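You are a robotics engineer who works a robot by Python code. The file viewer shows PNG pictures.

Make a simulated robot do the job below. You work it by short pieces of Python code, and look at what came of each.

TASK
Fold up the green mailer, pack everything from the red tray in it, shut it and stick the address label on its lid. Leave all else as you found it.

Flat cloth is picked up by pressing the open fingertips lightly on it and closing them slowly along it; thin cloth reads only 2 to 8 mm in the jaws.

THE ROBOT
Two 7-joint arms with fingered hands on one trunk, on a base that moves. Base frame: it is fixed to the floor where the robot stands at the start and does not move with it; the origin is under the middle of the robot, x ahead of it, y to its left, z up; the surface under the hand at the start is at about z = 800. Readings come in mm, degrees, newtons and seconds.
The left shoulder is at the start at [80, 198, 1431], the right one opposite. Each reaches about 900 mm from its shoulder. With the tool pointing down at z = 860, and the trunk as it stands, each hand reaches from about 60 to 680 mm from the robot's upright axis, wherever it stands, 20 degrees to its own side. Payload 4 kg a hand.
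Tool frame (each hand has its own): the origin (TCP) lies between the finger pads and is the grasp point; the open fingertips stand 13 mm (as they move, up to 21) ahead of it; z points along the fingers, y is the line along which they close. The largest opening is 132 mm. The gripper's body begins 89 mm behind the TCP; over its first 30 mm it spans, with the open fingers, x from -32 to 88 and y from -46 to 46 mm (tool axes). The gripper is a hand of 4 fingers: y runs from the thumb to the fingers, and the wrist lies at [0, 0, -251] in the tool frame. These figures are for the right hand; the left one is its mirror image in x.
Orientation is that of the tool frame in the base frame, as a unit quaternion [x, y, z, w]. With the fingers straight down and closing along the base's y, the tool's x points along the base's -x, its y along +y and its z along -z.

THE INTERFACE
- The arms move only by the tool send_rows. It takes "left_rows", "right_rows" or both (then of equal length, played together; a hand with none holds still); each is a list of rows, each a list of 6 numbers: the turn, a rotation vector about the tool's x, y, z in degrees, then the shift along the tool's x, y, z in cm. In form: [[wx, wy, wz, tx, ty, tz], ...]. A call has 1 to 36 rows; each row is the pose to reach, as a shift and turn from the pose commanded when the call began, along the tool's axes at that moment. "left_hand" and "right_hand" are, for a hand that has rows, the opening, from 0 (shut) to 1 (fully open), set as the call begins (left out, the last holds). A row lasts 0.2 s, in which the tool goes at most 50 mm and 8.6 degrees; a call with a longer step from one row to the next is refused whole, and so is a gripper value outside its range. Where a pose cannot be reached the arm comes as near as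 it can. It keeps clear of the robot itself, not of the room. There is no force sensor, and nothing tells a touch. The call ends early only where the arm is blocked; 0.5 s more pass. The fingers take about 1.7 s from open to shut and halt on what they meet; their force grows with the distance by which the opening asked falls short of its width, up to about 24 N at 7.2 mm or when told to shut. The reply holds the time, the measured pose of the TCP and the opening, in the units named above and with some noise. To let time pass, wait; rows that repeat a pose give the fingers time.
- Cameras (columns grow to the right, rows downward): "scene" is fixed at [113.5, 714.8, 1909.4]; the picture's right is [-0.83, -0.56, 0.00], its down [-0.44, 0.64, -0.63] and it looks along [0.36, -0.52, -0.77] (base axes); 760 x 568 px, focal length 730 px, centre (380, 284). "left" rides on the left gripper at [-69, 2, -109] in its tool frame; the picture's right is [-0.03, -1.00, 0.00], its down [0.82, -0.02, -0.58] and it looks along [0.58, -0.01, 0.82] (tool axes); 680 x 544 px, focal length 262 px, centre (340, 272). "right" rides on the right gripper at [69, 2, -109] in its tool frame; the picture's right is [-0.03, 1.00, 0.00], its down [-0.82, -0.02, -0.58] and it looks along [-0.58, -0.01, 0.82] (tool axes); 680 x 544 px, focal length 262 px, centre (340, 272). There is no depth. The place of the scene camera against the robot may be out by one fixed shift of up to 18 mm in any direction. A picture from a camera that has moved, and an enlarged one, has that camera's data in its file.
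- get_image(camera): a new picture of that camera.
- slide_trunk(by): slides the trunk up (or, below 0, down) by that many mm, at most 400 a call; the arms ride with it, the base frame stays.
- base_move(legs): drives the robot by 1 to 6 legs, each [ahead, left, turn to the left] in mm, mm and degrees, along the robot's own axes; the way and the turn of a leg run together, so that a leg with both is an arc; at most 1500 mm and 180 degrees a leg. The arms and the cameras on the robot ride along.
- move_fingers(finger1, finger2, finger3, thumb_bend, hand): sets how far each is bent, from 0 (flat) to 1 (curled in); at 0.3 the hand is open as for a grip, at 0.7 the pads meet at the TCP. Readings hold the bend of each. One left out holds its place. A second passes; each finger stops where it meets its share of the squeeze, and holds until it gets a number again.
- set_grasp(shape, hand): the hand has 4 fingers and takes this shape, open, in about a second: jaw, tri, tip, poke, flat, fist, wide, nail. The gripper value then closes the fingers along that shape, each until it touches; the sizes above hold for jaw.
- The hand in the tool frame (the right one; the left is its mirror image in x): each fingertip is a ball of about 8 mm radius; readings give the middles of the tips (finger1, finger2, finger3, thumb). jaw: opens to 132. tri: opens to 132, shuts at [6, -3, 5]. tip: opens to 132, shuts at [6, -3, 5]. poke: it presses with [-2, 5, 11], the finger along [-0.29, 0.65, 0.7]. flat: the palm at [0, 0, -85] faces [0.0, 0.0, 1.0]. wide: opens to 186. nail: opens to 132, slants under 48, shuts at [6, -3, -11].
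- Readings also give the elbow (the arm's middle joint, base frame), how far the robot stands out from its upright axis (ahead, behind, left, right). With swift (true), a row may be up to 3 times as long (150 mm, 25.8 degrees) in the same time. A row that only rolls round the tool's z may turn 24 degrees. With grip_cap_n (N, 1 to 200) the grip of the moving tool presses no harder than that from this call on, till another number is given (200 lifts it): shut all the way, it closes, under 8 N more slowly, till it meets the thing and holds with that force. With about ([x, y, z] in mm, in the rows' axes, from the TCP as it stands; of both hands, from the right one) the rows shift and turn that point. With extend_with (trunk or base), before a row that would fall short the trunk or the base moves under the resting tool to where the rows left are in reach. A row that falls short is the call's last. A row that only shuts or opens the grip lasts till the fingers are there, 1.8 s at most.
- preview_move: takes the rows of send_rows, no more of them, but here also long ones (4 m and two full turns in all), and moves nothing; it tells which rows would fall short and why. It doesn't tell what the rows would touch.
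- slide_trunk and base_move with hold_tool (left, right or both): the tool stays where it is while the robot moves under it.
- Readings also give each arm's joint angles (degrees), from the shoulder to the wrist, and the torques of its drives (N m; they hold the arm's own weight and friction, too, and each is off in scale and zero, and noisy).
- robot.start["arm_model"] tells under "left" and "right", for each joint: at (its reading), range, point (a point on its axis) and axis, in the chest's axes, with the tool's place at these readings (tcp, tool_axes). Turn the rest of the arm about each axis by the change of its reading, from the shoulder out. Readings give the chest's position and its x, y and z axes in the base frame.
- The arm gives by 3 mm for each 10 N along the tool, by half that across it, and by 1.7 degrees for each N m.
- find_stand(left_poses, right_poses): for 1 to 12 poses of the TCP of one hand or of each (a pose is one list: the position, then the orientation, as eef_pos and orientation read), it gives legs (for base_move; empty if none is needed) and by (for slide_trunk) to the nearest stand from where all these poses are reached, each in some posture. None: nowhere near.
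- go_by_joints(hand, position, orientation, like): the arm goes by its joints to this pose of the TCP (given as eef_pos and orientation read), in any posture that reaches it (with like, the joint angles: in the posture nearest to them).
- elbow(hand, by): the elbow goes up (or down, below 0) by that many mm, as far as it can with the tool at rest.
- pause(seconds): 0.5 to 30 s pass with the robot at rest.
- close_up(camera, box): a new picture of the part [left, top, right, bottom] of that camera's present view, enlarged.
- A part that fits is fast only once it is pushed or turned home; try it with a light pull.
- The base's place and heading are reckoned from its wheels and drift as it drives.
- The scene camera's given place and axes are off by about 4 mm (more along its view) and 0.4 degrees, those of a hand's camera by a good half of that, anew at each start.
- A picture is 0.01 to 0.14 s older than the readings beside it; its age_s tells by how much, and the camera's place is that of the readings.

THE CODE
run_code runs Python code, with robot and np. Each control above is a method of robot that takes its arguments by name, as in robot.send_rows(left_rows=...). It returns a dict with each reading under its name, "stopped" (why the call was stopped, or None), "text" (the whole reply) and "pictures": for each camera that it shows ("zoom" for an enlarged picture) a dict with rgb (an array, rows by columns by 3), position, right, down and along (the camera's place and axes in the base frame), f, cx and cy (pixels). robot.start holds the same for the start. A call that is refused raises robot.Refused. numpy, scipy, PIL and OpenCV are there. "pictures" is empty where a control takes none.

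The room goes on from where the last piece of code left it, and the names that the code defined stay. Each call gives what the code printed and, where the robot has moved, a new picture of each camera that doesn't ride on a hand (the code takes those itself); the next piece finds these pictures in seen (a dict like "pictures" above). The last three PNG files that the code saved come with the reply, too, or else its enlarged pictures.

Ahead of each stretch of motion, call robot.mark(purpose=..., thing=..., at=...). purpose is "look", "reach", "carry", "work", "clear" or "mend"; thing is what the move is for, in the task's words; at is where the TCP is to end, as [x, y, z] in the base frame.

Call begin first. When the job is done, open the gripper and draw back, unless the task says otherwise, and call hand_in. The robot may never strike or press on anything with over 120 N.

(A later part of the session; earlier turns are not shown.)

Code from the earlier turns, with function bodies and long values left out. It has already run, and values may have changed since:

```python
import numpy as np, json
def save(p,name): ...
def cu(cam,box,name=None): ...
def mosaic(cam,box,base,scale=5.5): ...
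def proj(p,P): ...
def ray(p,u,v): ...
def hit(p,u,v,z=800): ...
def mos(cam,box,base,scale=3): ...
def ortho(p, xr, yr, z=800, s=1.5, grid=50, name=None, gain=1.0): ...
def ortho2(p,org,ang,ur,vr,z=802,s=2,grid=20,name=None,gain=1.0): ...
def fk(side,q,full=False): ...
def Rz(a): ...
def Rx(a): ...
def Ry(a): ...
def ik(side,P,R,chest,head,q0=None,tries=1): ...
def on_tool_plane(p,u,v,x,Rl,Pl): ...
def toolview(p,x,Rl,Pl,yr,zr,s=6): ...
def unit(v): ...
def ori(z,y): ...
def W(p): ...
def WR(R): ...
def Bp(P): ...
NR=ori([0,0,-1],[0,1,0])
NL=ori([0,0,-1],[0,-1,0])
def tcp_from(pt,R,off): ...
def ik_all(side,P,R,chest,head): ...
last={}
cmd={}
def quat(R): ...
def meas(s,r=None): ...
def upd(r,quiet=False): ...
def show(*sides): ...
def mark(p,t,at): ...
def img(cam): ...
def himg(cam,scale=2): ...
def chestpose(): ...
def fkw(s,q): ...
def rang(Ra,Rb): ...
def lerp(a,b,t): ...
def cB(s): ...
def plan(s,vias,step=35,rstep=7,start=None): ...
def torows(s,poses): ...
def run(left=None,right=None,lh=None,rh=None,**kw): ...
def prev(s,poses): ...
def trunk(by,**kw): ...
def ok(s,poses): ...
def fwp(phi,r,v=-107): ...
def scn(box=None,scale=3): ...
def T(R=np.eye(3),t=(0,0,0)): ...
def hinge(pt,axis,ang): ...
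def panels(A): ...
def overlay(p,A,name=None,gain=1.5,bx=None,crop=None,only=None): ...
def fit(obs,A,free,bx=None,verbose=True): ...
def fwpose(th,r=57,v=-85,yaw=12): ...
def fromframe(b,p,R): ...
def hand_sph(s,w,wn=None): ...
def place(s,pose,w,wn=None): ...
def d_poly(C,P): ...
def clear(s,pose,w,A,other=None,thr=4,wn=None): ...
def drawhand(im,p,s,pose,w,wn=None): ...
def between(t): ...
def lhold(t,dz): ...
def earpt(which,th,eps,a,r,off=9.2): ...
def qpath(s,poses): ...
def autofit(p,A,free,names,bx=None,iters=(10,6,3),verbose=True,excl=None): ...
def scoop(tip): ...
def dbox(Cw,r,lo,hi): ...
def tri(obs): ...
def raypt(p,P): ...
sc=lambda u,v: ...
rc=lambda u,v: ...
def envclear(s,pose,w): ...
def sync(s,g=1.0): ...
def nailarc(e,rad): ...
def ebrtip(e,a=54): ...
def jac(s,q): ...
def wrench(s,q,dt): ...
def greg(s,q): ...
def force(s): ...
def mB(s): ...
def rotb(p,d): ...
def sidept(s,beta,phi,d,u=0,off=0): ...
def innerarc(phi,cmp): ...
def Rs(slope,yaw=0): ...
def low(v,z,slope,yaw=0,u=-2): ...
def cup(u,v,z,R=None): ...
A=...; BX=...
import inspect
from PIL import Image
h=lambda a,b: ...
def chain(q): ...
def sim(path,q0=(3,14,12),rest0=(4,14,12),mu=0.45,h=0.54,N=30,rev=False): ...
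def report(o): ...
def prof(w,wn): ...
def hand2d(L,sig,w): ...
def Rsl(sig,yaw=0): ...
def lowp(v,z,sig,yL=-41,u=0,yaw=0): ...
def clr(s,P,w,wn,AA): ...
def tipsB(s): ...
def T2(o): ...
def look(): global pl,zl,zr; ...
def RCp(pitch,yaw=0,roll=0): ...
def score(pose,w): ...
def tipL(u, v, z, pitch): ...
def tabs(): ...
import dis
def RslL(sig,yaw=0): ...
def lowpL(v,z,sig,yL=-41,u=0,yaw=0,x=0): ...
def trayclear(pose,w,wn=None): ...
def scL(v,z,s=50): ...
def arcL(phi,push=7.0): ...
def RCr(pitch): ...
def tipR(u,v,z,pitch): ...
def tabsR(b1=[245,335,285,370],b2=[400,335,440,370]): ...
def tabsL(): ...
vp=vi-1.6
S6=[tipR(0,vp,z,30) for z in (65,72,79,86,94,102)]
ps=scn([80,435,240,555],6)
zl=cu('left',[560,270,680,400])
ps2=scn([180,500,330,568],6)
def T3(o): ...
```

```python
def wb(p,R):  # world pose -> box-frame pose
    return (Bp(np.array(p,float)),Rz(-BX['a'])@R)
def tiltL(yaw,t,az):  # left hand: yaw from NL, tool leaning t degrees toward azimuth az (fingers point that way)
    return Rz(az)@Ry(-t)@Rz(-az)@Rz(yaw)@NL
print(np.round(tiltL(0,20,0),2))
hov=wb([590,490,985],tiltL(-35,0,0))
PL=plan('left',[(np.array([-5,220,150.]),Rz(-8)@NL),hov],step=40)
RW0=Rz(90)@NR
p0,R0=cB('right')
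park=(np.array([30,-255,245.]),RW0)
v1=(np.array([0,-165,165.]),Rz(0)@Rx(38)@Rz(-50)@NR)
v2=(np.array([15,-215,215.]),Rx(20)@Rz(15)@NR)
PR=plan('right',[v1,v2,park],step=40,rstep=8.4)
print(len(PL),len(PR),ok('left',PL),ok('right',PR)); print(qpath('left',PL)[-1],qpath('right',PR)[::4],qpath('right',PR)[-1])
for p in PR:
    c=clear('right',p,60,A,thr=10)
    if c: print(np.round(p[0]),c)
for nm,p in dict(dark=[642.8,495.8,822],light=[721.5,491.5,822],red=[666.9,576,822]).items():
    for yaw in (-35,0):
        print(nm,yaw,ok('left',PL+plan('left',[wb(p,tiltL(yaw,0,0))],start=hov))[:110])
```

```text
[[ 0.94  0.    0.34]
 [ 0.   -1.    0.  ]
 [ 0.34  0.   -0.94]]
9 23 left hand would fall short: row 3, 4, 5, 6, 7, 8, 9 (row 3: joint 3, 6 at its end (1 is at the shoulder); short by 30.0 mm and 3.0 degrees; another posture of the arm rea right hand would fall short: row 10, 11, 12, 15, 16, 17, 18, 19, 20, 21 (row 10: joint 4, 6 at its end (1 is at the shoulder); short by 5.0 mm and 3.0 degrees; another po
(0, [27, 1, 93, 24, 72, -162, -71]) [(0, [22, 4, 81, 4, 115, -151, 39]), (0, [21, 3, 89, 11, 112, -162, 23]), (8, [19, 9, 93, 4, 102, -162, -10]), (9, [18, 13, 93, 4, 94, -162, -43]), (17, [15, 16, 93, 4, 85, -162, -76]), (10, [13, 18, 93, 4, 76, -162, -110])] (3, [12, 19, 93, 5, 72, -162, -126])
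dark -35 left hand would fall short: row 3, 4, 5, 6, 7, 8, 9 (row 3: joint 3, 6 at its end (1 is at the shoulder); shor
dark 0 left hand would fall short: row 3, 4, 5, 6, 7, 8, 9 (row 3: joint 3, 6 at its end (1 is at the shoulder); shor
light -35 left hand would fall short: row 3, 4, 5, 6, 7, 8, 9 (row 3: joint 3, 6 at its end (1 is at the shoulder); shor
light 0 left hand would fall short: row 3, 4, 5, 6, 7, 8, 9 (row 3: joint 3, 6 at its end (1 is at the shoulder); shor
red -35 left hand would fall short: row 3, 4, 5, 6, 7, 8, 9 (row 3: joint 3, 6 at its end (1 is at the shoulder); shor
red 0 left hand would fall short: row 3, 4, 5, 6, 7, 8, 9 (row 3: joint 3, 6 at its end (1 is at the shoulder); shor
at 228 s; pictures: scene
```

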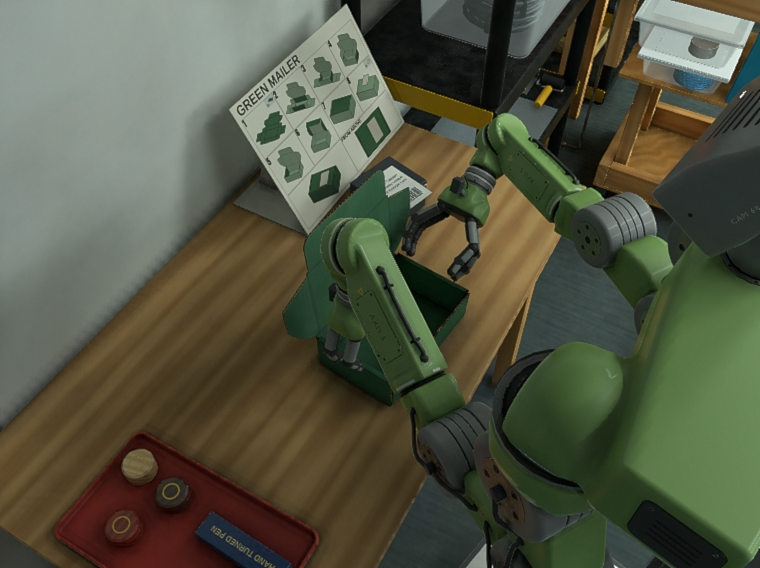

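```python
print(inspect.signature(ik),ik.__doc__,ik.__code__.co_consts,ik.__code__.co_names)
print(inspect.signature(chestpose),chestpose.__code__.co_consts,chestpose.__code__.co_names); print(chestpose())
dis.dis(qpath)
m=robot.start['arm_model']['left']; print(np.round(m['point']),np.round(m['axis'],2),m['at'],m['range'],m['tcp'])
```

```text
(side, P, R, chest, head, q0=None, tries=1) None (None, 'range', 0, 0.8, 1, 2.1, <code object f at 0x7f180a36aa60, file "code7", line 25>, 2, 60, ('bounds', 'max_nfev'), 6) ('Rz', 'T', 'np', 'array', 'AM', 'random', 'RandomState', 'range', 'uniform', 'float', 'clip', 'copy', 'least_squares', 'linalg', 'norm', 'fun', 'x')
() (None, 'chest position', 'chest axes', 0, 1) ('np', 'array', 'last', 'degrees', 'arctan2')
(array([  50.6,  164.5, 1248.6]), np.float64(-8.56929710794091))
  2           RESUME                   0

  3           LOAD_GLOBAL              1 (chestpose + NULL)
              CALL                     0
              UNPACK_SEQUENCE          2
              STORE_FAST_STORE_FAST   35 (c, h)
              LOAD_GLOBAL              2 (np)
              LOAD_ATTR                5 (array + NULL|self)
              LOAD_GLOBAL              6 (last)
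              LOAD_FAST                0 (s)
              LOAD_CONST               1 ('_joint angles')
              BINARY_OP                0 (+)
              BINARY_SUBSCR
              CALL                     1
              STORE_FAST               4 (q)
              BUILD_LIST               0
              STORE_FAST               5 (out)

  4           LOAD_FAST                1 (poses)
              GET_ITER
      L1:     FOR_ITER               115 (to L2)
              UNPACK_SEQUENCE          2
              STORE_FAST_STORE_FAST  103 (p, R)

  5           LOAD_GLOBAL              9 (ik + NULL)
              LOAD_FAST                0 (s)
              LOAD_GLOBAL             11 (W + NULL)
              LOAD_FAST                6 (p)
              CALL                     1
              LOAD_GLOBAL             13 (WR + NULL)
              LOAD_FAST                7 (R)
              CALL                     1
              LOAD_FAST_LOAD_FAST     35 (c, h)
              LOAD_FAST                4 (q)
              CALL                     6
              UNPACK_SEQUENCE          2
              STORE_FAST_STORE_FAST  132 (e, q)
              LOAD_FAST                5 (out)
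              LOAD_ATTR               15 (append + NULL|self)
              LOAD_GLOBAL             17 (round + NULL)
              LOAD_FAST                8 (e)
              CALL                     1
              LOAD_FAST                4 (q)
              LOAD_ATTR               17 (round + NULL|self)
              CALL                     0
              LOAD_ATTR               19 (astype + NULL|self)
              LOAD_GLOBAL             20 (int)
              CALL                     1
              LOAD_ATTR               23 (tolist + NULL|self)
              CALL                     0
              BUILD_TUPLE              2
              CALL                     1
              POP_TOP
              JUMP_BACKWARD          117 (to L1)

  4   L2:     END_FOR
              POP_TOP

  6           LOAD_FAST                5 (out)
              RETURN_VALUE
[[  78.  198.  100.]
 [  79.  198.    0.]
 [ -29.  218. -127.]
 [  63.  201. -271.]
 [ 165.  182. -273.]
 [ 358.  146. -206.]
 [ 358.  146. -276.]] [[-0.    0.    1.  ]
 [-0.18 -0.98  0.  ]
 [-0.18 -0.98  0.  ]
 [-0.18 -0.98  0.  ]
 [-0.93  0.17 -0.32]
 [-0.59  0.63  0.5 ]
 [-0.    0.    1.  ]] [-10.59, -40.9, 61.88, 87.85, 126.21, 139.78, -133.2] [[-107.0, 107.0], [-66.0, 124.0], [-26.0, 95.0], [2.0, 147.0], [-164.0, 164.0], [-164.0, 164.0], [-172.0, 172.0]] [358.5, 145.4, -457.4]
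at 228 s; pictures: none, as the robot has not moved
```

```python
RNG=np.array(m['range'])
def reach(s,poses,ch,head,q0=None):
    q=np.array(last[s+'_joint angles'] if q0 is None else q0); out=[]
    for p,R in poses:
        e,q=ik(s,np.array(p,float),R,np.array(ch,float),head,q)
        out.append((e,q.copy()))
    return out
def summ(o): return ' '.join('%s(%d,%d,%d)'%('ok' if e<0.5 else 'X%.0f'%e,q[2],q[3],q[5]) for e,q in o)
ch,hd=chestpose()
def Wp(b): return (W(b[0]),WR(b[1]))
for dz in (0,40,80):
  for t in (0,12):
    packL=[([520,160,910],tiltL(-45,t,0)),([590,490,915],tiltL(-45,t,10)),([643,496,820],tiltL(-35,t,15)),([721,491,820],tiltL(0,t,15)),([667,576,820],tiltL(-35,t,20)),([465,565,815],tiltL(-35,0,20)),([465,565,910],tiltL(-35,t,20)),([497,498,815],tiltL(-90,0,20)),([497,498,910],tiltL(-90,t,20)),
       ([515,120,910],tiltL(-92,t,0)),([515,-36,910],tiltL(-92,t,0)),([515,-36,820],tiltL(-92,0,0))]
    print(dz,t,summ(reach('left',packL,ch+np.array([0,0,dz]),hd)))
```

```text
0 0 ok(82,51,-161) ok(70,47,-161) ok(44,46,-132) ok(26,29,-116) ok(28,40,-124) ok(58,72,-147) ok(89,54,-160) ok(59,73,-147) ok(90,55,-160) ok(89,38,-148) ok(64,25,-137) ok(52,29,-122)
0 12 ok(71,74,-151) ok(57,75,-153) ok(37,68,-124) ok(29,51,-113) ok(29,59,-118) ok(58,72,-147) ok(73,82,-152) ok(50,80,-154) ok(66,89,-159) ok(70,70,-150) ok(53,51,-140) ok(40,43,-129)
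40 0 ok(71,59,-154) ok(53,61,-161) ok(29,54,-127) ok(13,33,-110) ok(16,44,-118) ok(40,81,-142) ok(73,66,-159) ok(46,78,-140) ok(76,64,-156) ok(77,47,-145) ok(55,32,-133) ok(42,34,-117)
40 12 ok(68,73,-138) ok(57,72,-139) ok(39,62,-113) ok(29,44,-103) ok(30,53,-108) ok(52,72,-136) ok(65,85,-141) ok(46,78,-140) ok(59,91,-145) ok(63,72,-141) ok(49,52,-132) ok(34,42,-120)
80 0 ok(65,60,-143) ok(50,59,-146) ok(28,47,-116) ok(7,25,-97) ok(12,38,-107) ok(33,80,-132) ok(60,72,-152) ok(38,78,-130) ok(64,71,-149) ok(66,54,-140) ok(47,37,-128) ok(32,36,-110)
80 12 ok(65,71,-127) ok(56,69,-127) ok(38,56,-103) ok(27,38,-93) ok(28,47,-98) ok(48,69,-125) ok(59,84,-131) ok(43,74,-128) ok(54,90,-133) ok(57,73,-131) ok(44,52,-124) ok(29,39,-111)
at 228 s; pictures: none, as the robot has not moved
```

```python
def lidframe(lam,b=86.0):
    H=np.array([77.3+75.4*np.cos(np.radians(b)),0,1.2+75.4*np.sin(np.radians(b))]); l=np.radians(lam)
    return H,np.array([-np.sin(l),0,np.cos(l)]),np.array([-np.cos(l),0,-np.sin(l)])
def wingpose(s,lam,w,r=112,d=38,t=0,b=86.0):
    sg=1 if s=='left' else -1; H,er,en=lidframe(lam,b); ev=np.array([0,sg,0.]); wr_=np.radians(w)
    ed=np.cos(wr_)*ev+np.sin(wr_)*en; tt=np.radians(t)
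    z=-np.cos(tt)*er-np.sin(tt)*ed          # t>0: hand leans toward the wing's tip
    xc=np.cos(tt)*ed-np.sin(tt)*er          # camera side
    x=xc if s=='right' else -xc
    return (H+r*er+110.5*ev+d*ed, np.c_[x,np.cross(z,x),z])
def tuckpose(s,lam,sig,rl=128,yL=-30,v=0,b=86.0,flip=False):
    # one row on the lid at r=rl, the other toward the tuck; sig: turn of the row line from the lid's plane toward the tuck
    H,er,en=lidframe(lam,b); sg=np.radians(sig)
    ydir=np.cos(sg)*er+np.sin(sg)*en; z=np.cos(sg)*en-np.sin(sg)*er
    y=-ydir if flip else ydir
    R=np.c_[np.cross(y,z),y,z]; L=H+rl*er-9.1*en+np.array([0,v,0])
    return (L-yL*ydir-5*z,R)
for dz in (80,130,175):
  c2=ch+np.array([0,0,dz])
  for t in (0,-10,10):
    for s in ('left','right'):
        ps_=[wingpose(s,-4,0,r=165,t=t),wingpose(s,-4,0,t=t),wingpose(s,-4,45,t=t),wingpose(s,0,92,t=t),wingpose(s,25,92,t=t),wingpose(s,40,92,t=t),wingpose(s,55,92,t=t)]
        print(dz,t,s,summ(reach(s,[Wp(p) for p in ps_],c2,hd)))
  for s in ('left','right'):
    for fl in (False,True):
        ps_=[tuckpose(s,52,10,flip=fl),tuckpose(s,52,40,flip=fl),tuckpose(s,52,75,flip=fl),tuckpose(s,70,65,flip=fl),tuckpose(s,90,20,flip=fl)]
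        o=reach(s,[Wp(p) for p in ps_],c2,hd)
        print(dz,'tuck',s,fl,summ(o),[int(q[6]) for e,q in o])
```

```text
80 0 left ok(71,24,-161) ok(61,35,-154) ok(76,26,-148) ok(86,24,-138) ok(80,71,-113) ok(69,85,-91) ok(57,88,-74)
80 0 right ok(59,27,-161) ok(49,37,-154) ok(67,29,-150) ok(81,27,-140) ok(73,79,-112) ok(60,97,-83) ok(46,103,-48)
80 -10 left ok(70,18,-161) ok(61,29,-155) ok(73,8,-149) ok(84,4,-140) ok(88,55,-122) ok(79,76,-101) ok(67,84,-80)
80 -10 right ok(58,30,-161) ok(49,39,-153) ok(64,16,-151) ok(80,5,-142) ok(83,61,-123) ok(72,85,-97) ok(58,96,-65)
80 10 left ok(69,31,-161) ok(59,42,-154) ok(71,47,-145) ok(78,49,-137) ok(65,87,-106) ok(54,95,-84) ok(42,93,-72)
80 10 right ok(58,26,-161) ok(48,36,-154) ok(66,42,-147) ok(75,51,-136) ok(61,94,-99) ok(47,106,-66) ok(34,106,-29)
80 tuck left False X1(64,4,-161) ok(67,53,-152) ok(53,83,-113) ok(47,85,-101) ok(55,74,-118) [-70, -74, -93, -88, -90]
80 tuck left True X1(64,4,-161) ok(67,53,-152) ok(53,83,-113) ok(47,85,-101) ok(55,74,-118) [109, 105, 86, 91, 89]
80 tuck right False X32(81,4,-161) ok(82,56,-150) ok(59,98,-95) ok(49,103,-75) ok(62,86,-107) [-94, -103, -129, -128, -125]
80 tuck right True X32(81,4,-161) ok(82,56,-150) ok(59,98,-95) ok(49,103,-75) ok(62,86,-107) [85, 76, 50, 51, 54]
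130 0 left ok(55,41,-161) ok(43,50,-151) ok(59,43,-147) ok(68,41,-138) ok(61,80,-110) ok(51,91,-87) ok(40,91,-70)
130 0 right ok(42,44,-161) ok(31,51,-150) ok(49,45,-149) ok(62,45,-142) ok(53,88,-109) ok(42,102,-77) ok(30,103,-41)
130 -10 left ok(55,34,-161) ok(44,43,-152) ok(59,23,-149) ok(72,17,-138) ok(73,63,-117) ok(65,79,-95) ok(54,84,-75)
130 -10 right ok(40,47,-161) ok(29,53,-149) ok(48,33,-151) ok(64,23,-144) ok(64,72,-120) ok(53,91,-93) ok(41,99,-60)
130 10 left ok(52,48,-161) ok(39,57,-151) ok(51,63,-144) ok(56,65,-136) ok(45,95,-101) ok(36,100,-80) ok(25,95,-68)
130 10 right ok(41,42,-161) ok(29,50,-150) ok(45,58,-145) ok(53,67,-136) ok(40,102,-94) ok(29,109,-60) ok(18,105,-22)
130 tuck left False ok(50,19,-161) ok(48,66,-147) ok(37,88,-107) ok(31,88,-96) ok(37,80,-111) [-70, -79, -94, -87, -92]
130 tuck left True ok(58,4,-146) ok(69,46,-133) ok(59,71,-100) ok(53,72,-90) ok(58,63,-103) [93, 90, 85, 93, 84]
130 tuck right False ok(70,4,-161) ok(69,62,-141) ok(51,97,-86) ok(42,99,-67) ok(53,85,-98) [-94, -110, -131, -127, -129]
130 tuck right True ok(71,4,-160) ok(71,61,-140) ok(52,96,-86) ok(43,98,-66) ok(54,84,-98) [83, 69, 48, 52, 50]
175 0 left ok(41,51,-155) ok(31,55,-142) ok(45,51,-141) ok(54,50,-134) ok(47,84,-104) ok(39,91,-81) ok(28,89,-66)
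175 0 right ok(25,56,-155) ok(16,58,-141) ok(31,56,-144) ok(43,59,-139) ok(36,95,-103) ok(26,104,-71) ok(16,103,-35)
175 -10 left ok(37,50,-160) ok(26,55,-146) ok(42,38,-148) ok(55,34,-139) ok(54,74,-115) ok(46,86,-92) ok(36,89,-71)
175 -10 right ok(29,53,-151) ok(21,54,-138) ok(36,40,-144) ok(52,32,-139) ok(51,76,-114) ok(43,92,-86) ok(32,96,-52)
175 10 left ok(44,52,-149) ok(35,55,-138) ok(46,62,-132) ok(51,65,-126) ok(42,91,-92) ok(32,94,-72) ok(21,87,-64)
175 10 right ok(24,54,-155) ok(15,57,-141) ok(28,68,-139) ok(34,77,-131) ok(25,105,-88) ok(15,109,-52) ok(6,103,-15)
175 tuck left False ok(32,32,-157) ok(32,73,-140) ok(24,91,-100) ok(18,89,-90) ok(22,83,-104) [-74, -84, -94, -86, -94]
175 tuck left True ok(51,4,-135) ok(66,43,-122) ok(57,65,-91) ok(50,64,-83) ok(55,57,-94) [83, 83, 85, 95, 82]
175 tuck right False ok(55,20,-161) ok(52,71,-137) ok(37,99,-80) ok(29,99,-61) ok(38,88,-93) [-94, -113, -132, -126, -130]
175 tuck right True ok(62,7,-148) ok(68,57,-127) ok(53,88,-75) ok(43,89,-57) ok(53,76,-87) [73, 60, 47, 53, 47]
at 228 s; pictures: none, as the robot has not moved
```

```python
for dz in (110,130):
    t=0
    packL=[([520,160,1000],tiltL(-10,t,0)),([590,490,985],tiltL(-35,t,10)),([643,496,818],tiltL(-35,t,15)),([721,491,818],tiltL(0,t,15)),([667,576,818],tiltL(-35,t,20)),([465,565,815],tiltL(-35,0,20)),([465,565,910],tiltL(-35,t,20)),([497,498,815],tiltL(0,0,20)),([497,498,815],tiltL(-90,0,20)),
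       ([515,120,910],tiltL(-92,t,0)),([515,-36,910],tiltL(-92,t,0)),([515,-36,818],tiltL(-92,0,0)),([580,40,815],tiltL(-2,20,0))]
    o=reach('left',packL,ch+np.array([0,0,dz]),hd); print(dz,summ(o),[int(q[6]) for e,q in o],[int(q[1]) for e,q in o])
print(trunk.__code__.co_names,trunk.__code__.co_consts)
```

```text
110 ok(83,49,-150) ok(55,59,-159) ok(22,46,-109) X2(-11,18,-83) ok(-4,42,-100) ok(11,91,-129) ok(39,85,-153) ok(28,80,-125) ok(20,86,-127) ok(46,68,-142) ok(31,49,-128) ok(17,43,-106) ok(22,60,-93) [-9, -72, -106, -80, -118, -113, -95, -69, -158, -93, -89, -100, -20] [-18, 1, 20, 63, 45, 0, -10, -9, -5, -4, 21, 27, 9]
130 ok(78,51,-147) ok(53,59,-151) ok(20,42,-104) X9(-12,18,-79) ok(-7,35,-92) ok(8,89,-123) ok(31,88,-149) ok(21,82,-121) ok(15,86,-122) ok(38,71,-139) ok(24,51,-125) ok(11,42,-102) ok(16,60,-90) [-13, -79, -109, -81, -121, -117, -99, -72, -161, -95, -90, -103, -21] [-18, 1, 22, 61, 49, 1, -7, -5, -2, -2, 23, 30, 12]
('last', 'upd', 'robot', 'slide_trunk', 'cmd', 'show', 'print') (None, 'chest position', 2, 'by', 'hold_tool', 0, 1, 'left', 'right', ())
at 228 s; pictures: none, as the robot has not moved
```

```python
mark('reach','things in the red tray',[590,490,985])
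trunk(100)
print(cB('left')[0],mB('left')[0],cB('right')[0],mB('right')[0])
hov=wb([590,490,975],tiltL(-35,0,0))
PL=plan('left',[(np.array([-5,230,200.]),Rz(-10)@NL),hov],step=40)
park=(np.array([55,-235,245.]),RW0)
v1=(np.array([8,-160,225.]),Rx(38)@Rz(-50)@NR)
v2=(np.array([25,-205,238.]),Rx(18)@Rz(15)@NR)
PR=plan('right',[v1,v2,park],step=40,rstep=8.4)
print(len(PL),len(PR),ok('left',PL),ok('right',PR)); print(qpath('left',PL)[-1],qpath('right',PR)[::4],qpath('right',PR)[-1])
for p in PR:
    c=clear('right',p,60,A,thr=10)
    if c: print(np.round(p[0]),c)
for p in PL:
    c=clear('left',p,50,A,thr=10)
    if c: print('L',np.round(p[0]),c)
```

```text
left B [ -5.  116.1 207.2] w 30.8  err(box) [-0.5 -0.2 -1.8] rot [ 0.  -0.5  0.4] q [-19, -17, 89, 43, 62, -151, -1]
right B [-2.000e-01 -1.123e+02  2.206e+02] w 81.3  err(box) [-0.2 -0.6  0.5] rot [-0.  -0.  -0.1] q [22, 3, 82, 2, 115, -147, 41]
[49.2, 163.5, 1345.4]
[ -4.52477688 116.3277829  209.        ] [ -4.9854128  116.12766255 207.2       ] [ 1.65849642e-14 -1.11688189e+02  2.20088457e+02] [  -0.24952527 -112.26185422  220.6       ]
9 23 every row is in reach every row is in reach
(0, [27, 3, 55, 60, 72, -161, -72]) [(0, [21, 5, 80, 5, 114, -150, 38]), (0, [20, 3, 78, 20, 108, -158, 20]), (0, [18, 8, 78, 19, 101, -162, -9]), (0, [16, 7, 78, 26, 93, -162, -41]), (0, [13, 12, 74, 25, 84, -162, -74]), (0, [10, 14, 69, 31, 76, -162, -107])] (0, [9, 14, 65, 38, 72, -162, -123])
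at 230 s; pictures: scene
```

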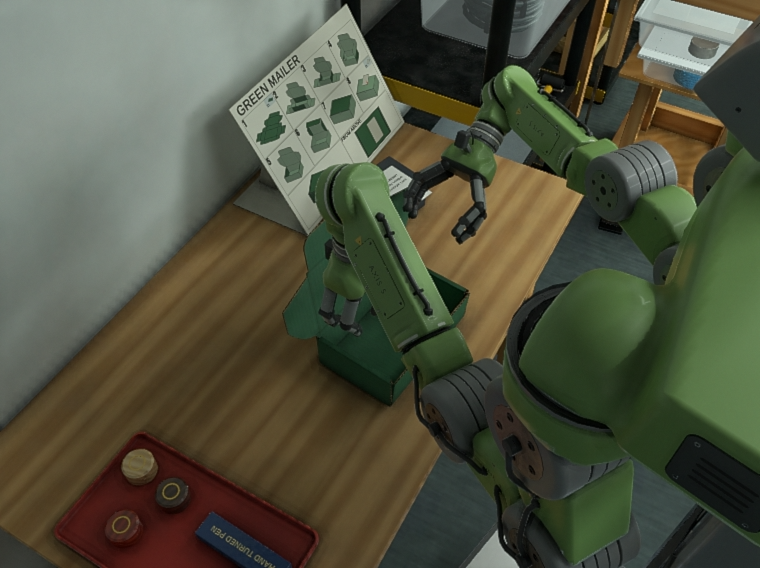

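```python
PLs=plan('left',[(np.array([-5,230,200.]),Rz(-10)@NL),hov],step=22)
run(left=PLs,right=PR,lh=56/186,rh=36/132)
pl=img('left'); ptray=pl
Image.fromarray(pl['rgb']).resize((1360,1088),Image.LANCZOS).point(lambda v:min(255,int(v*1.3))).save('l.png')
```

```text
left joints allow a turn about the tool's z of: [100.0, -270.0]
right joints allow a turn about the tool's z of: [320.0, -50.0]
left B [ 40.5 451.1 174.7] w 56.4  err(box) [-3.7  1.1 -0.3] rot [-0.2 -0.3  0.4] q [27, -2, 62, 55, 64, -152, -79]
right B [  53.7 -235.5  245.4] w 36.6  err(box) [-1.3 -0.5  0.4] rot [-0.   0.2 -0.4] q [9, 14, 62, 42, 75, -165, -120]
at 236 s; pictures: scene, l.png
```

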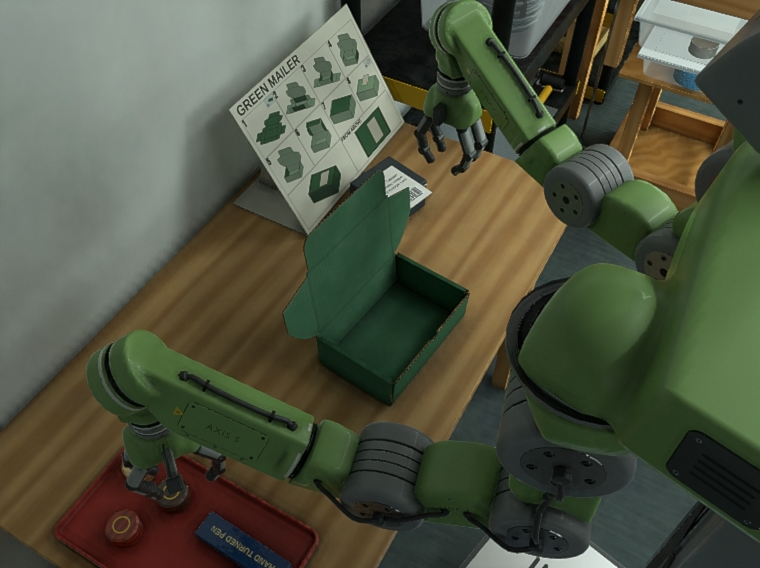

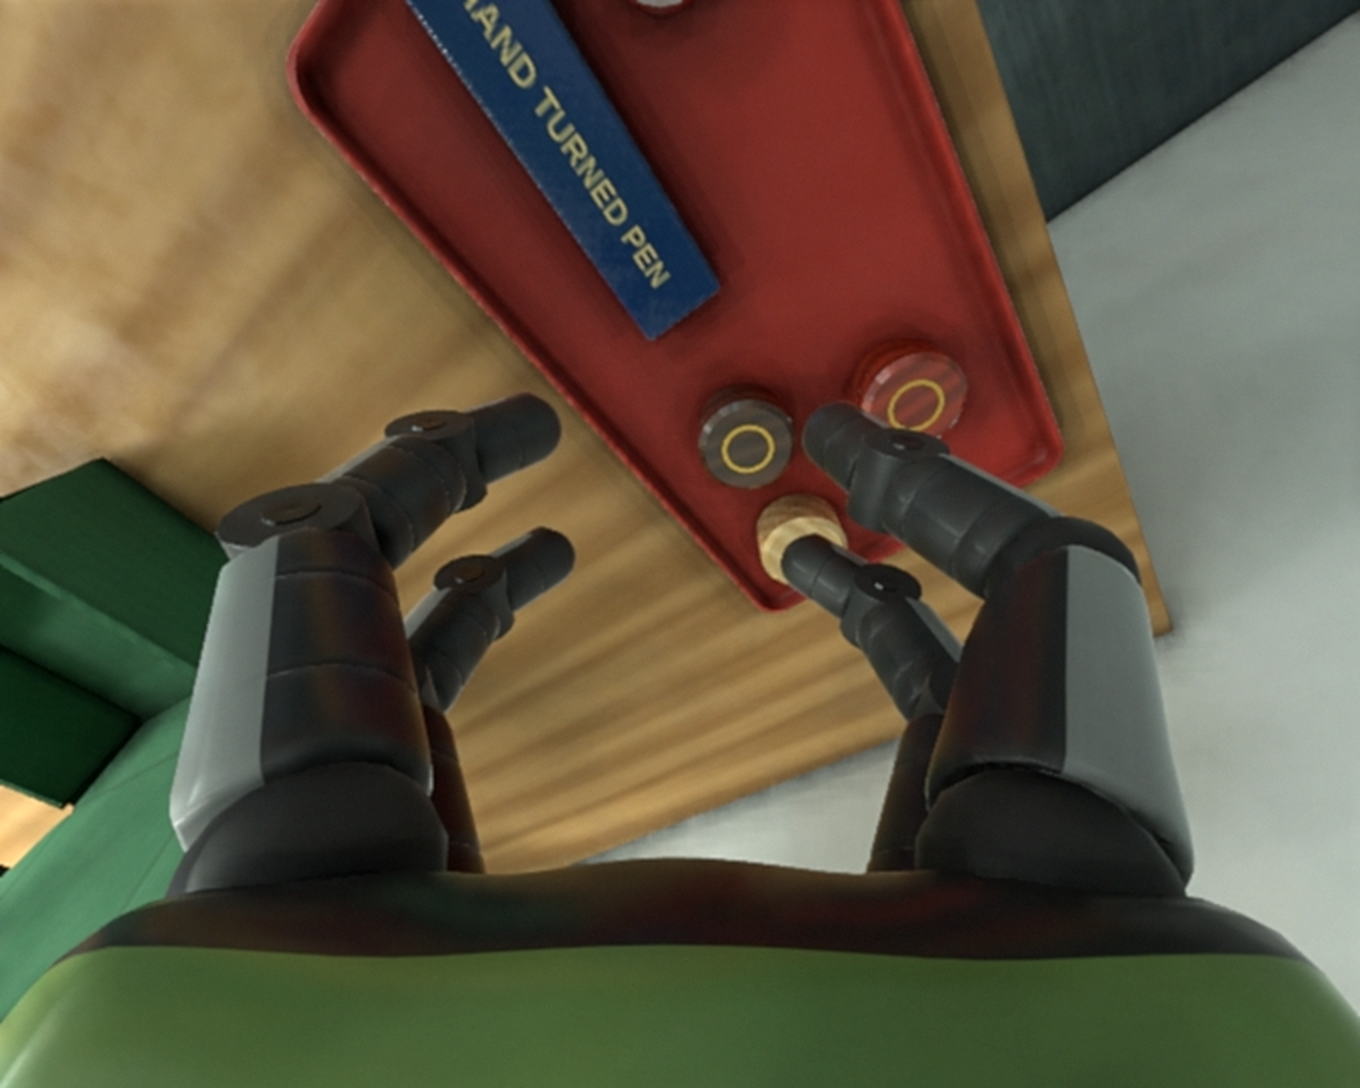

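```python
ps=scn(); save(ps,'s0.png')
pl=img('left'); save(pl,'l0.png')
print(last.keys())
print(cB('left'),cB('right'))
```

```text
dict_keys(['stopped', 'clock', 'left_eef_pos', 'left_orientation', 'left_width', 'left_shape', 'left_bend', 'left_fingertips', 'left_joint angles', 'left_joint torques', 'left_elbow', 'right_eef_pos', 'right_orientation', 'right_width', 'right_shape', 'right_bend', 'right_fingertips', 'right_joint angles', 'right_joint torques', 'right_elbow', 'trunk travel left (down, up)', 'robot x, y, heading', 'stands out', 'chest position', 'chest axes', 'stopped (right hand)', "left joints allow a turn about the tool's z of", "right joints allow a turn about the tool's z of", 'stopped in row 6 (right hand)'])
(array([ 44.19428454, 450.00651388, 175.        ]), array([[ 0.84095778, -0.54110075,  0.        ],
       [-0.54110075, -0.84095778,  0.        ],
       [ 0.        ,  0.        , -1.        ]])) (array([  55., -235.,  245.]), array([[-2.69379912e-17, -1.00000000e+00,  1.74250804e-17],
       [-1.00000000e+00,  3.54855099e-17, -6.75001133e-17],
       [ 9.63164313e-17, -7.25955460e-18, -1.00000000e+00]]))
at 236 s; pictures: s0.png, l0.png
```

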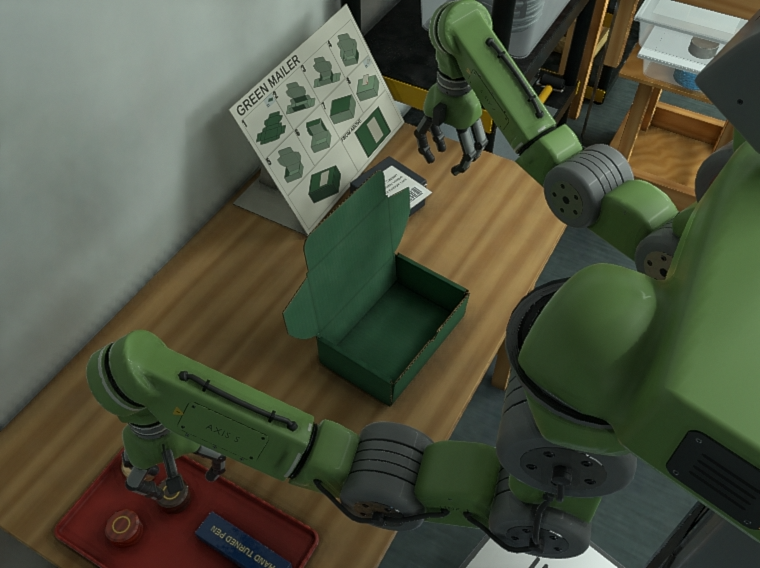

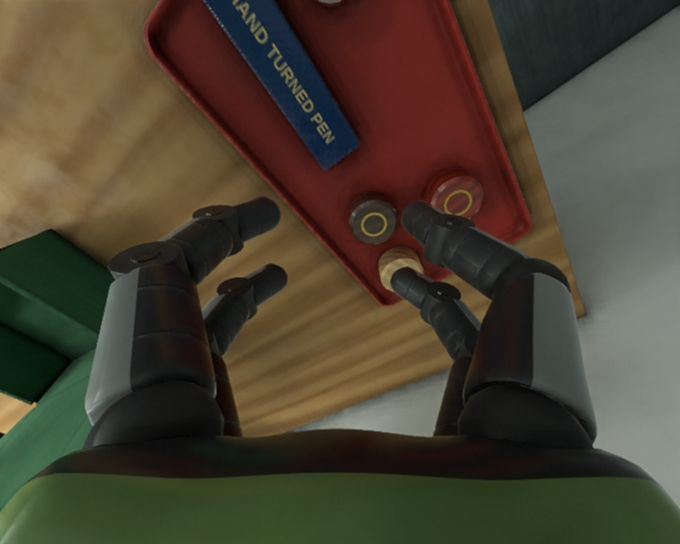

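```python
z=cu('left',[340,150,540,320],'z1.png')
print([hit(ps,*q,820).round() for q in [(318,538),(305,560),(300,520)]])
for w in (39,50,56,149,160):
    c,r,n=place('left',(np.zeros(3),np.eye(3)),w)
    print(w,[(zz,round(float((np.abs(c[m,1])+r[m]).max())),round(float((np.abs(c[m,0])+r[m]).max()))) for zz in (5,-10,-20,-30,-45,-56,-70,-85) for m in [np.abs(c[:,2]-zz)<6] if m.any()])
print(last['left_fingertips'],last['left_width'],last['left_joint angles'])
```

```text
[array([415., 422., 820.]), array([411., 459., 820.]), array([455., 415., 820.])]
39 [(5, 38, 26), (-10, 44, 27), (-20, 51, 27), (-30, 54, 27), (-45, 60, 28), (-56, 56, 28), (-70, 49, 28), (-85, 42, 29)]
50 [(5, 44, 26), (-10, 49, 27), (-20, 54, 27), (-30, 57, 27), (-45, 62, 28), (-56, 58, 28), (-70, 50, 28), (-85, 42, 29)]
56 [(5, 47, 26), (-10, 52, 27), (-20, 56, 27), (-30, 59, 27), (-45, 63, 28), (-56, 59, 28), (-70, 51, 28), (-85, 42, 29)]
149 [(5, 90, 26), (-10, 90, 26), (-20, 88, 27), (-30, 84, 27), (-45, 77, 28), (-56, 74, 28), (-70, 62, 28), (-85, 50, 29)]
160 [(-10, 95, 26), (-20, 94, 27), (-30, 91, 27), (-45, 83, 28), (-56, 75, 28), (-70, 63, 28), (-85, 50, 29)]
[[-19.6, 35.5, 5.4], [17.8, 36.6, 5.2], [17.7, -36.3, 5.4], [-18.2, -35.4, 4.9]] 56.4 [27.0, -2.1, 62.1, 54.7, 64.1, -152.3, -79.2]
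at 236 s; pictures: z1.png
```

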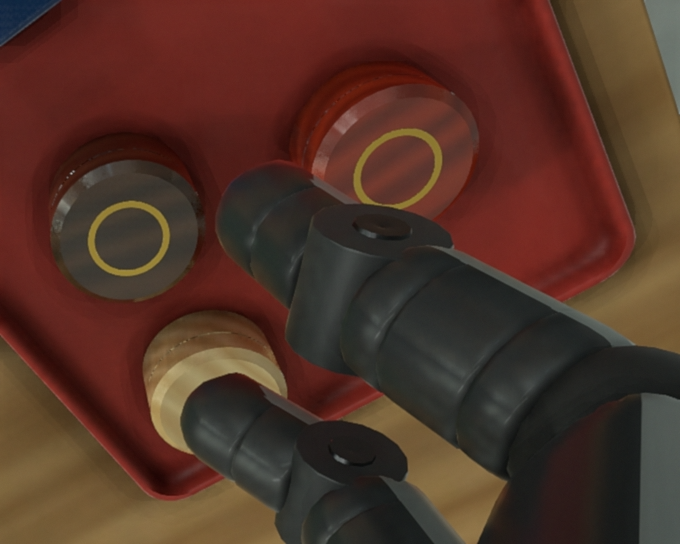

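```python
c=[]
for k,v in list(globals().items()):
    if isinstance(v,dict) and 'rgb' in v and 'position' in v:
        X=np.array([[465,565,815.]])
        if (X[0]-v['position'])@v['along']>10:
            q=proj(v,X)[0];H_,W_=v['rgb'].shape[:2]
            if -10<q[0]<W_+10 and -15<q[1]<H_+15: c.append((k,q.round().tolist(),round(v['f']),round(np.linalg.norm(X[0]-v['position']))))
print(c)
z=cu('left',[280,0,380,40],'z1.png')
```

```text
[]
at 236 s; pictures: z1.png
```

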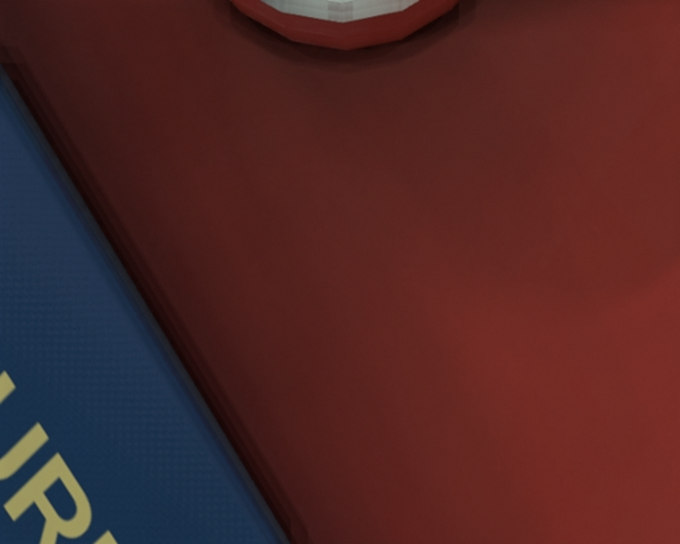

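```python
def circ(P):
    P=np.array(P)[:,:2];M=np.c_[2*P,np.ones(len(P))];s=np.linalg.lstsq(M,(P**2).sum(1),rcond=None)[0]
    return s[:2].round(1),round(float(2*np.sqrt(s[2]+s[0]**2+s[1]**2)),1)
print(circ([hit(z,*q,803) for q in [(231,3),(250,22),(275,39),(310,46),(345,50),(380,44),(412,35),(438,18),(457,1)]]))
ITEMS={'dark':(642.8,495.8,25,835),'light':(721.5,491.5,25,835),'red':(666.9,576,25,835),'tin':(455,572,33,828)}
PEN=dict(c=np.array([497.5,498.5]),a=2.6,l=149,w=38.5,top=824)
def itemclear(pw,w,skip=()):
    c,r,n=place('left',pw,w);o={}
    for k,(x,y,R_,zt) in ITEMS.items():
        if k in skip: continue
        d=np.hypot(np.maximum(np.hypot(c[:,0]-x,c[:,1]-y)-R_,0),np.maximum(c[:,2]-zt,0))-r;o[k]=round(d.min())
    if 'pen' not in skip:
        q=(c-np.r_[PEN['c'],0])@Rz(PEN['a']);d=dbox(q,r,[-74.5,-19.3,800],[74.5,19.3,824]);o['pen']=round(d.min())
    return o
for k in ('dark','light','red'):
    x,y=ITEMS[k][:2]
    for yaw in (-35,-60,-92):
        for t in (0,6):
            pw=(np.array([x,y,821.]),tiltL(yaw,t,15))
            P=plan('left',[wb(pw[0]+[0,0,70],pw[1]),wb(*pw)])
            print(k,yaw,t,itemclear(pw,56),qpath('left',P)[-1],ok('left',P)[:60])
```

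```text
(array([464.1, 562.5]), 45.4)
dark -35 0 {'dark': 7, 'light': 15, 'red': 2, 'tin': 128, 'pen': 25} (0, [25, 19, 25, 47, 36, -112, -105]) every row is in reach
dark -35 6 {'dark': 7, 'light': 16, 'red': 4, 'tin': 117, 'pen': 24} (0, [25, 12, 28, 54, 34, -107, -108]) every row is in reach
dark -60 0 {'dark': 7, 'light': 0, 'red': 9, 'tin': 121, 'pen': 17} (0, [25, 21, 21, 50, 37, -113, -130]) every row is in reach
dark -60 6 {'dark': 7, 'light': 2, 'red': 10, 'tin': 117, 'pen': 14} (0, [25, 14, 24, 57, 35, -108, -132]) every row is in reach
dark -92 0 {'dark': 7, 'light': 4, 'red': 32, 'tin': 110, 'pen': 20} (0, [25, 23, 16, 55, 38, -114, -161]) every row is in reach
dark -92 6 {'dark': 7, 'light': 7, 'red': 32, 'tin': 105, 'pen': 16} (0, [25, 16, 19, 61, 36, -110, -164]) every row is in reach
light -35 0 {'dark': 15, 'light': 7, 'red': 42, 'tin': 188, 'pen': 102} (0, [23, 56, -4, 22, 26, -89, -113]) every row is in reach
light -35 6 {'dark': 14, 'light': 7, 'red': 41, 'tin': 176, 'pen': 98} (0, [23, 38, 11, 35, 28, -93, -111]) every row is in reach
light -60 0 {'dark': 0, 'light': 7, 'red': 55, 'tin': 191, 'pen': 92} (0, [23, 56, -4, 23, 26, -90, -138]) every row is in reach
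light -60 6 {'dark': -3, 'light': 7, 'red': 55, 'tin': 186, 'pen': 86} (0, [23, 39, 9, 37, 28, -94, -136]) every row is in reach
light -92 0 {'dark': 4, 'light': 7, 'red': 32, 'tin': 183, 'pen': 94} (0, [23, 57, -6, 25, 27, -90, -170]) every row is in reach
light -92 6 {'dark': 1, 'light': 7, 'red': 32, 'tin': 178, 'pen': 88} (0, [23, 40, 6, 39, 28, -95, -168]) every row is in reach
red -35 0 {'dark': 2, 'light': 42, 'red': 7, 'tin': 131, 'pen': 55} (0, [33, 39, 10, 35, 31, -101, -118]) every row is in reach
red -35 6 {'dark': 0, 'light': 42, 'red': 7, 'tin': 126, 'pen': 51} (0, [33, 29, 17, 43, 32, -99, -119]) every row is in reach
red -60 0 {'dark': 9, 'light': 55, 'red': 7, 'tin': 120, 'pen': 60} (0, [33, 40, 8, 36, 32, -102, -142]) every row is in reach
red -60 6 {'dark': 9, 'light': 55, 'red': 7, 'tin': 114, 'pen': 56} (0, [33, 29, 15, 45, 32, -100, -144]) every row is in reach
red -92 0 {'dark': 32, 'light': 32, 'red': 7, 'tin': 121, 'pen': 56} (10, [32, 47, -12, 54, 34, -108, -170]) every row is in reach
red -92 6 {'dark': 32, 'light': 32, 'red': 7, 'tin': 115, 'pen': 52} (13, [32, 40, -12, 65, 34, -107, -170]) left hand would fall short: row 11 (row 11: joint 7 at its e
at 236 s; pictures: scene
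```

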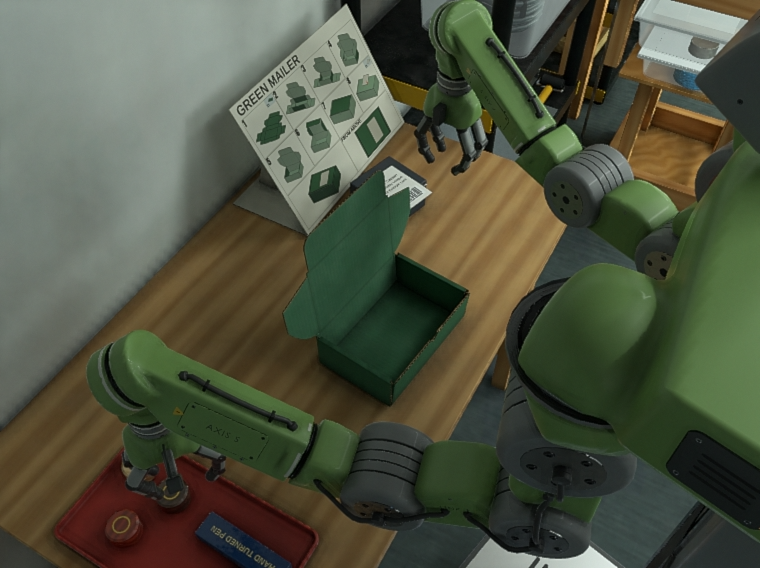

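```python
ITEMS['tin']=(464,562.5,23,825)
for yaw in (-40,-45,-50): print(yaw,itemclear((np.array([642.8,495.8,821.]),tiltL(yaw,0,0)),52))
Rg=tiltL(-45,0,0)
mark('reach','dark wooden box in the red tray',[642.8,495.8,821])
P=plan('left',[wb([640,495,900],Rg),wb([644,495.8,862],Rg)+(25,)])
r=run(left=P,lh=52/186)
p1=img('left');save(p1,'l0.png')
print(meas('left')[0],cmd['left'][0],last['left_fingertips'])
```

```text
-40 {'dark': 5, 'light': 12, 'red': 3, 'tin': 130, 'pen': 23}
-45 {'dark': 5, 'light': 8, 'red': 4, 'tin': 129, 'pen': 21}
-50 {'dark': 5, 'light': 5, 'red': 5, 'tin': 125, 'pen': 20}
left joints allow a turn about the tool's z of: [60.0, -290.0]
left B [ 95.1 461.   62.3] w 51.9  err(box) [-2.8  3.1  0.3] rot [-0.2 -0.3  0.3] q [26, 16, 32, 50, 42, -121, -110]
[641.3 499.  862.3] [644.  495.8 862. ] [[-17.4, 33.2, 5.3], [17.9, 34.2, 4.9], [18.3, -33.9, 4.3], [-18.6, -32.9, 5.2]]
at 237 s; pictures: scene, l0.png
```

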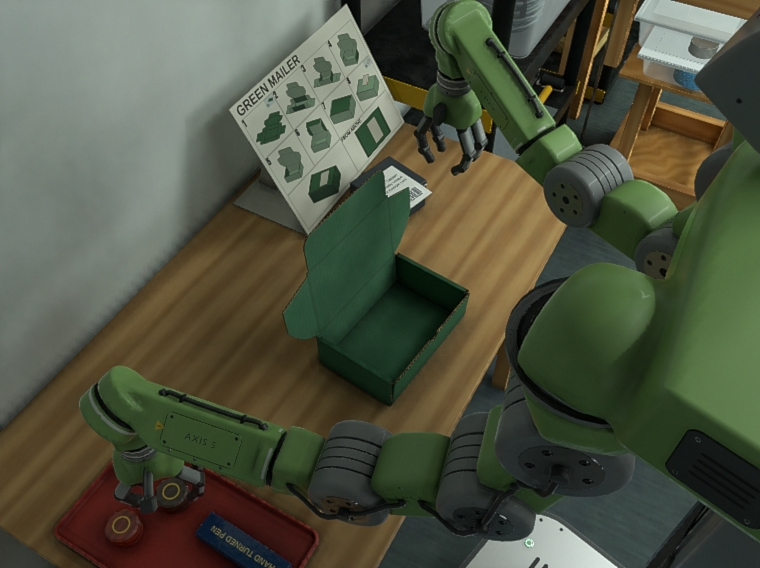

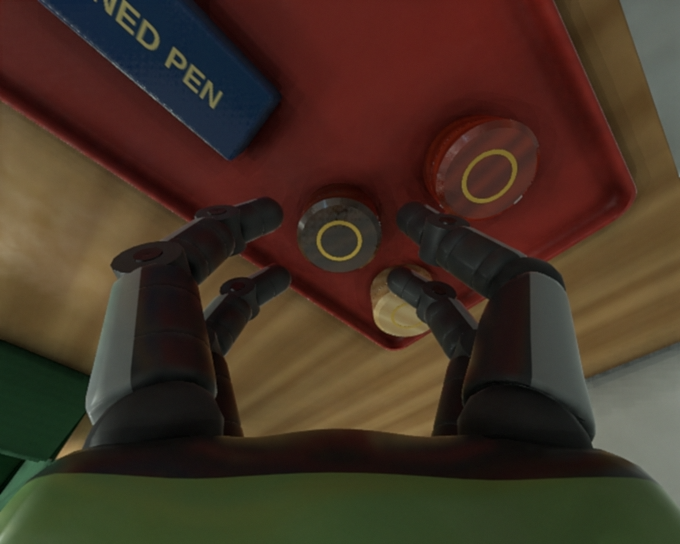

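```python
def ring(p,c0,zt=835,rad=22):
    im=p['rgb'].astype(float);H_,W_=im.shape[:2]
    m=(im[...,0]-im[...,2]>45)&(im[...,1]-im[...,2]>40)&(im[...,1]>0.7*im[...,0])
    vv,uu=np.nonzero(m);P=np.array([hit(p,u+.5,v+.5,zt) for u,v in zip(uu,vv) if abs(u-proj(p,np.array([[*c0,zt]]))[0][0])<60 and abs(v-proj(p,np.array([[*c0,zt]]))[0][1])<60])
    P=P[np.linalg.norm(P[:,:2]-c0,axis=1)<rad]
    return circ(P),len(P)
for zt in (832,835,838):
    print(zt,[ring(p,ITEMS[k][:2],zt,20) for k in ('dark','red') for p in (pl,p1)])
z=cu('left',[280,160,440,288],'z1.png')
```

```text
832 [((array([646.3, 494.4]), 24.4), 146), ((array([646.2, 492.7]), 24.9), 441), ((array([671.7, 575.4]), 24.5), 126), ((array([672., 575.]), 25.0), 629)]
835 [((array([644.9, 494.8]), 24.2), 146), ((array([645. , 493.8]), 24.4), 441), ((array([670. , 574.9]), 24.2), 126), ((array([670.2, 574.4]), 24.4), 629)]
838 [((array([643.5, 495.3]), 23.9), 146), ((array([643.8, 494.9]), 23.9), 441), ((array([668.3, 574.4]), 23.9), 126), ((array([668.4, 573.8]), 23.9), 629)]
at 237 s; pictures: z1.png
```

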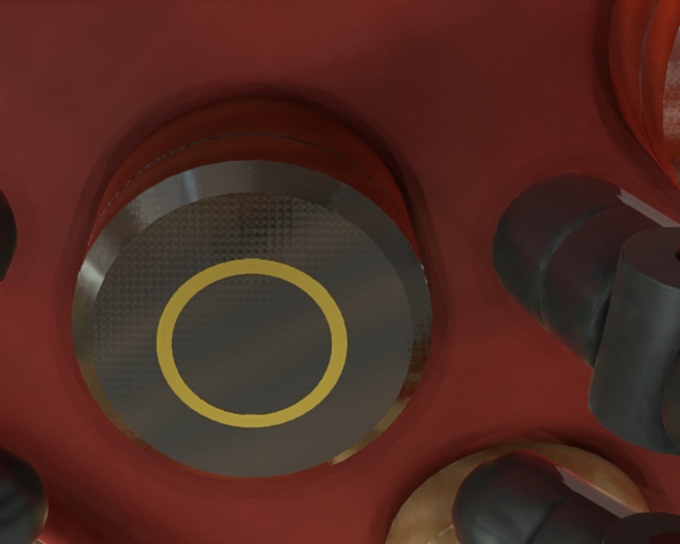

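```python
print(circ([hit(z,*q,835) for q in [(72,320),(100,232),(170,176),(250,160),(330,177),(400,232),(432,320),(400,405),(140,440)]]))
print(circ([hit(z,*q,803) for q in [(110,185),(140,140),(190,108),(252,96),(320,110),(370,145),(400,190)]]))
print(circ([hit(z,*q,822) for q in [(105,205),(150,160),(200,139),(252,133),(320,146),(370,176)]]))
```

```text
(array([643.3, 495.3]), 48.7)
(array([645.4, 493.6]), 50.6)
(array([644.6, 493.8]), 50.9)
at 237 s; pictures: none, as the robot has not moved
```

```python
P=plan('left',[wb([646.7,491.5,852],Rg)+(12,),wb([646.7,491.5,821],Rg)+(16,)])
r=run(left=P)
print(meas('left')[0])
r=run(left=[cB('left')],lh=0,grip_cap_n=12)
print(last['left_fingertips'],last['left_width'])
p2=img('left');save(p2,'l0.png')
```

```text
left joints allow a turn about the tool's z of: [60.0, -290.0]
left B [ 98.  455.9  20.5] w 51.9  err(box) [-2.8  2.2 -0.5] rot [-0.1 -0.3  0.3] q [25, 19, 25, 47, 37, -112, -115]
[644.  493.8 820.5]
left joints allow a turn about the tool's z of: [60.0, -290.0]
left B [ 99.4 454.2  21.9] w 32.7  err(box) [-1.4  0.4  0.9] rot [-0.1 -0.3  0.3] q [25, 19, 25, 47, 37, -112, -115]
[[-18.1, 22.4, 3.9], [18.1, 26.0, 5.0], [17.7, -23.9, 4.6], [-18.3, -21.1, 4.2]] 32.7
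at 240 s; pictures: scene, l0.png
```

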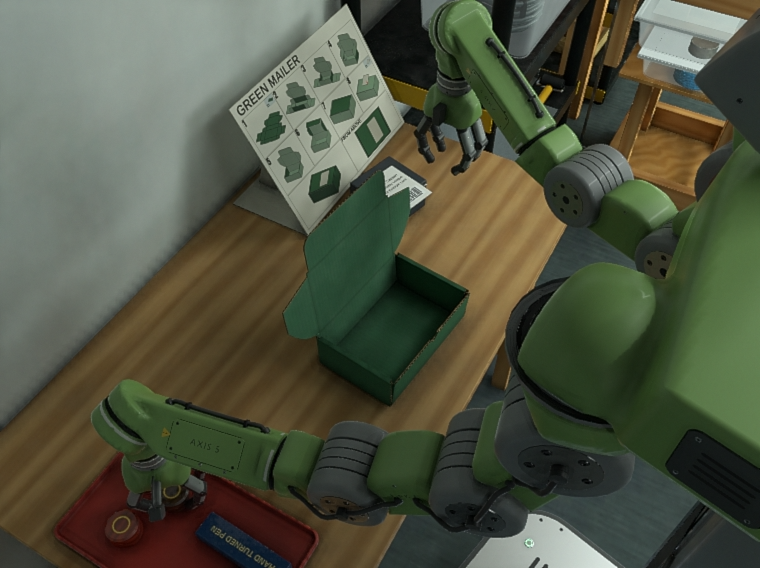

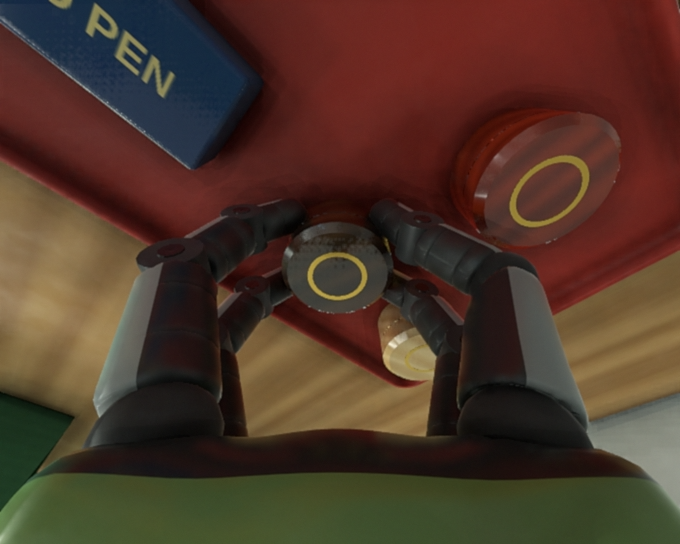

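```python
print(ring(p2,(668,574),838,20), ring(p2,(644,494.5),838,20))
z=cu('left',[360,290,460,390],'z1.png')
RP=Rz(-90)@NL   # box-frame: closing along u, camera on the left
Rc=cB('left')[1]
def carryP(v_end,z_end=100):
    p0,R0=cB('left')
    return plan('left',[(p0+[0,0,30],R0,16),(np.array([p0[0]*0.8,p0[1]-40,95]),lerp((p0,R0),(p0,RP),0.15)[1],35),(np.array([5,230,118]),lerp((p0,R0),(p0,RP),0.85)[1],45),(np.array([0,130,118]),RP,45),(np.array([0,v_end+15,114]),RP,45),(np.array([0,v_end,z_end]),RP,20)])
P=carryP(-78)
print(len(P),ok('left',P)); print([clear('left',q,33,A,other=('right',cB('right'),36),thr=10) for q in P])
PP=P+plan('left',[(np.array([0,-78,21]),RP)],start=P[-1])
print(ok('left',PP),qpath('left',PP)[-5:],clear('left',PP[-1],46,A,thr=12))
```

```text
((array([667.9, 574.3]), 23.8), 1306) ((array([643.4, 493.4]), 24.1), 796)
16 every row is in reach
[[], [], [], [], [], [], [], [], [], [], [], [], [], [], [], []]
every row is in reach [(0, [-37, 19, 39, 44, 46, -128, -91]), (0, [-38, 23, 34, 42, 43, -123, -93]), (0, [-38, 24, 30, 42, 40, -118, -96]), (0, [-38, 26, 26, 40, 37, -112, -99]), (0, [-38, 28, 21, 38, 33, -106, -102])] ['f1tip-floor 6', 'f20-efr 11', 'f30-ebr 11', 'f20-tr 8', 'f20-ir 8', 'f1tip-table 8']
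at 240 s; pictures: scene, z1.png
```

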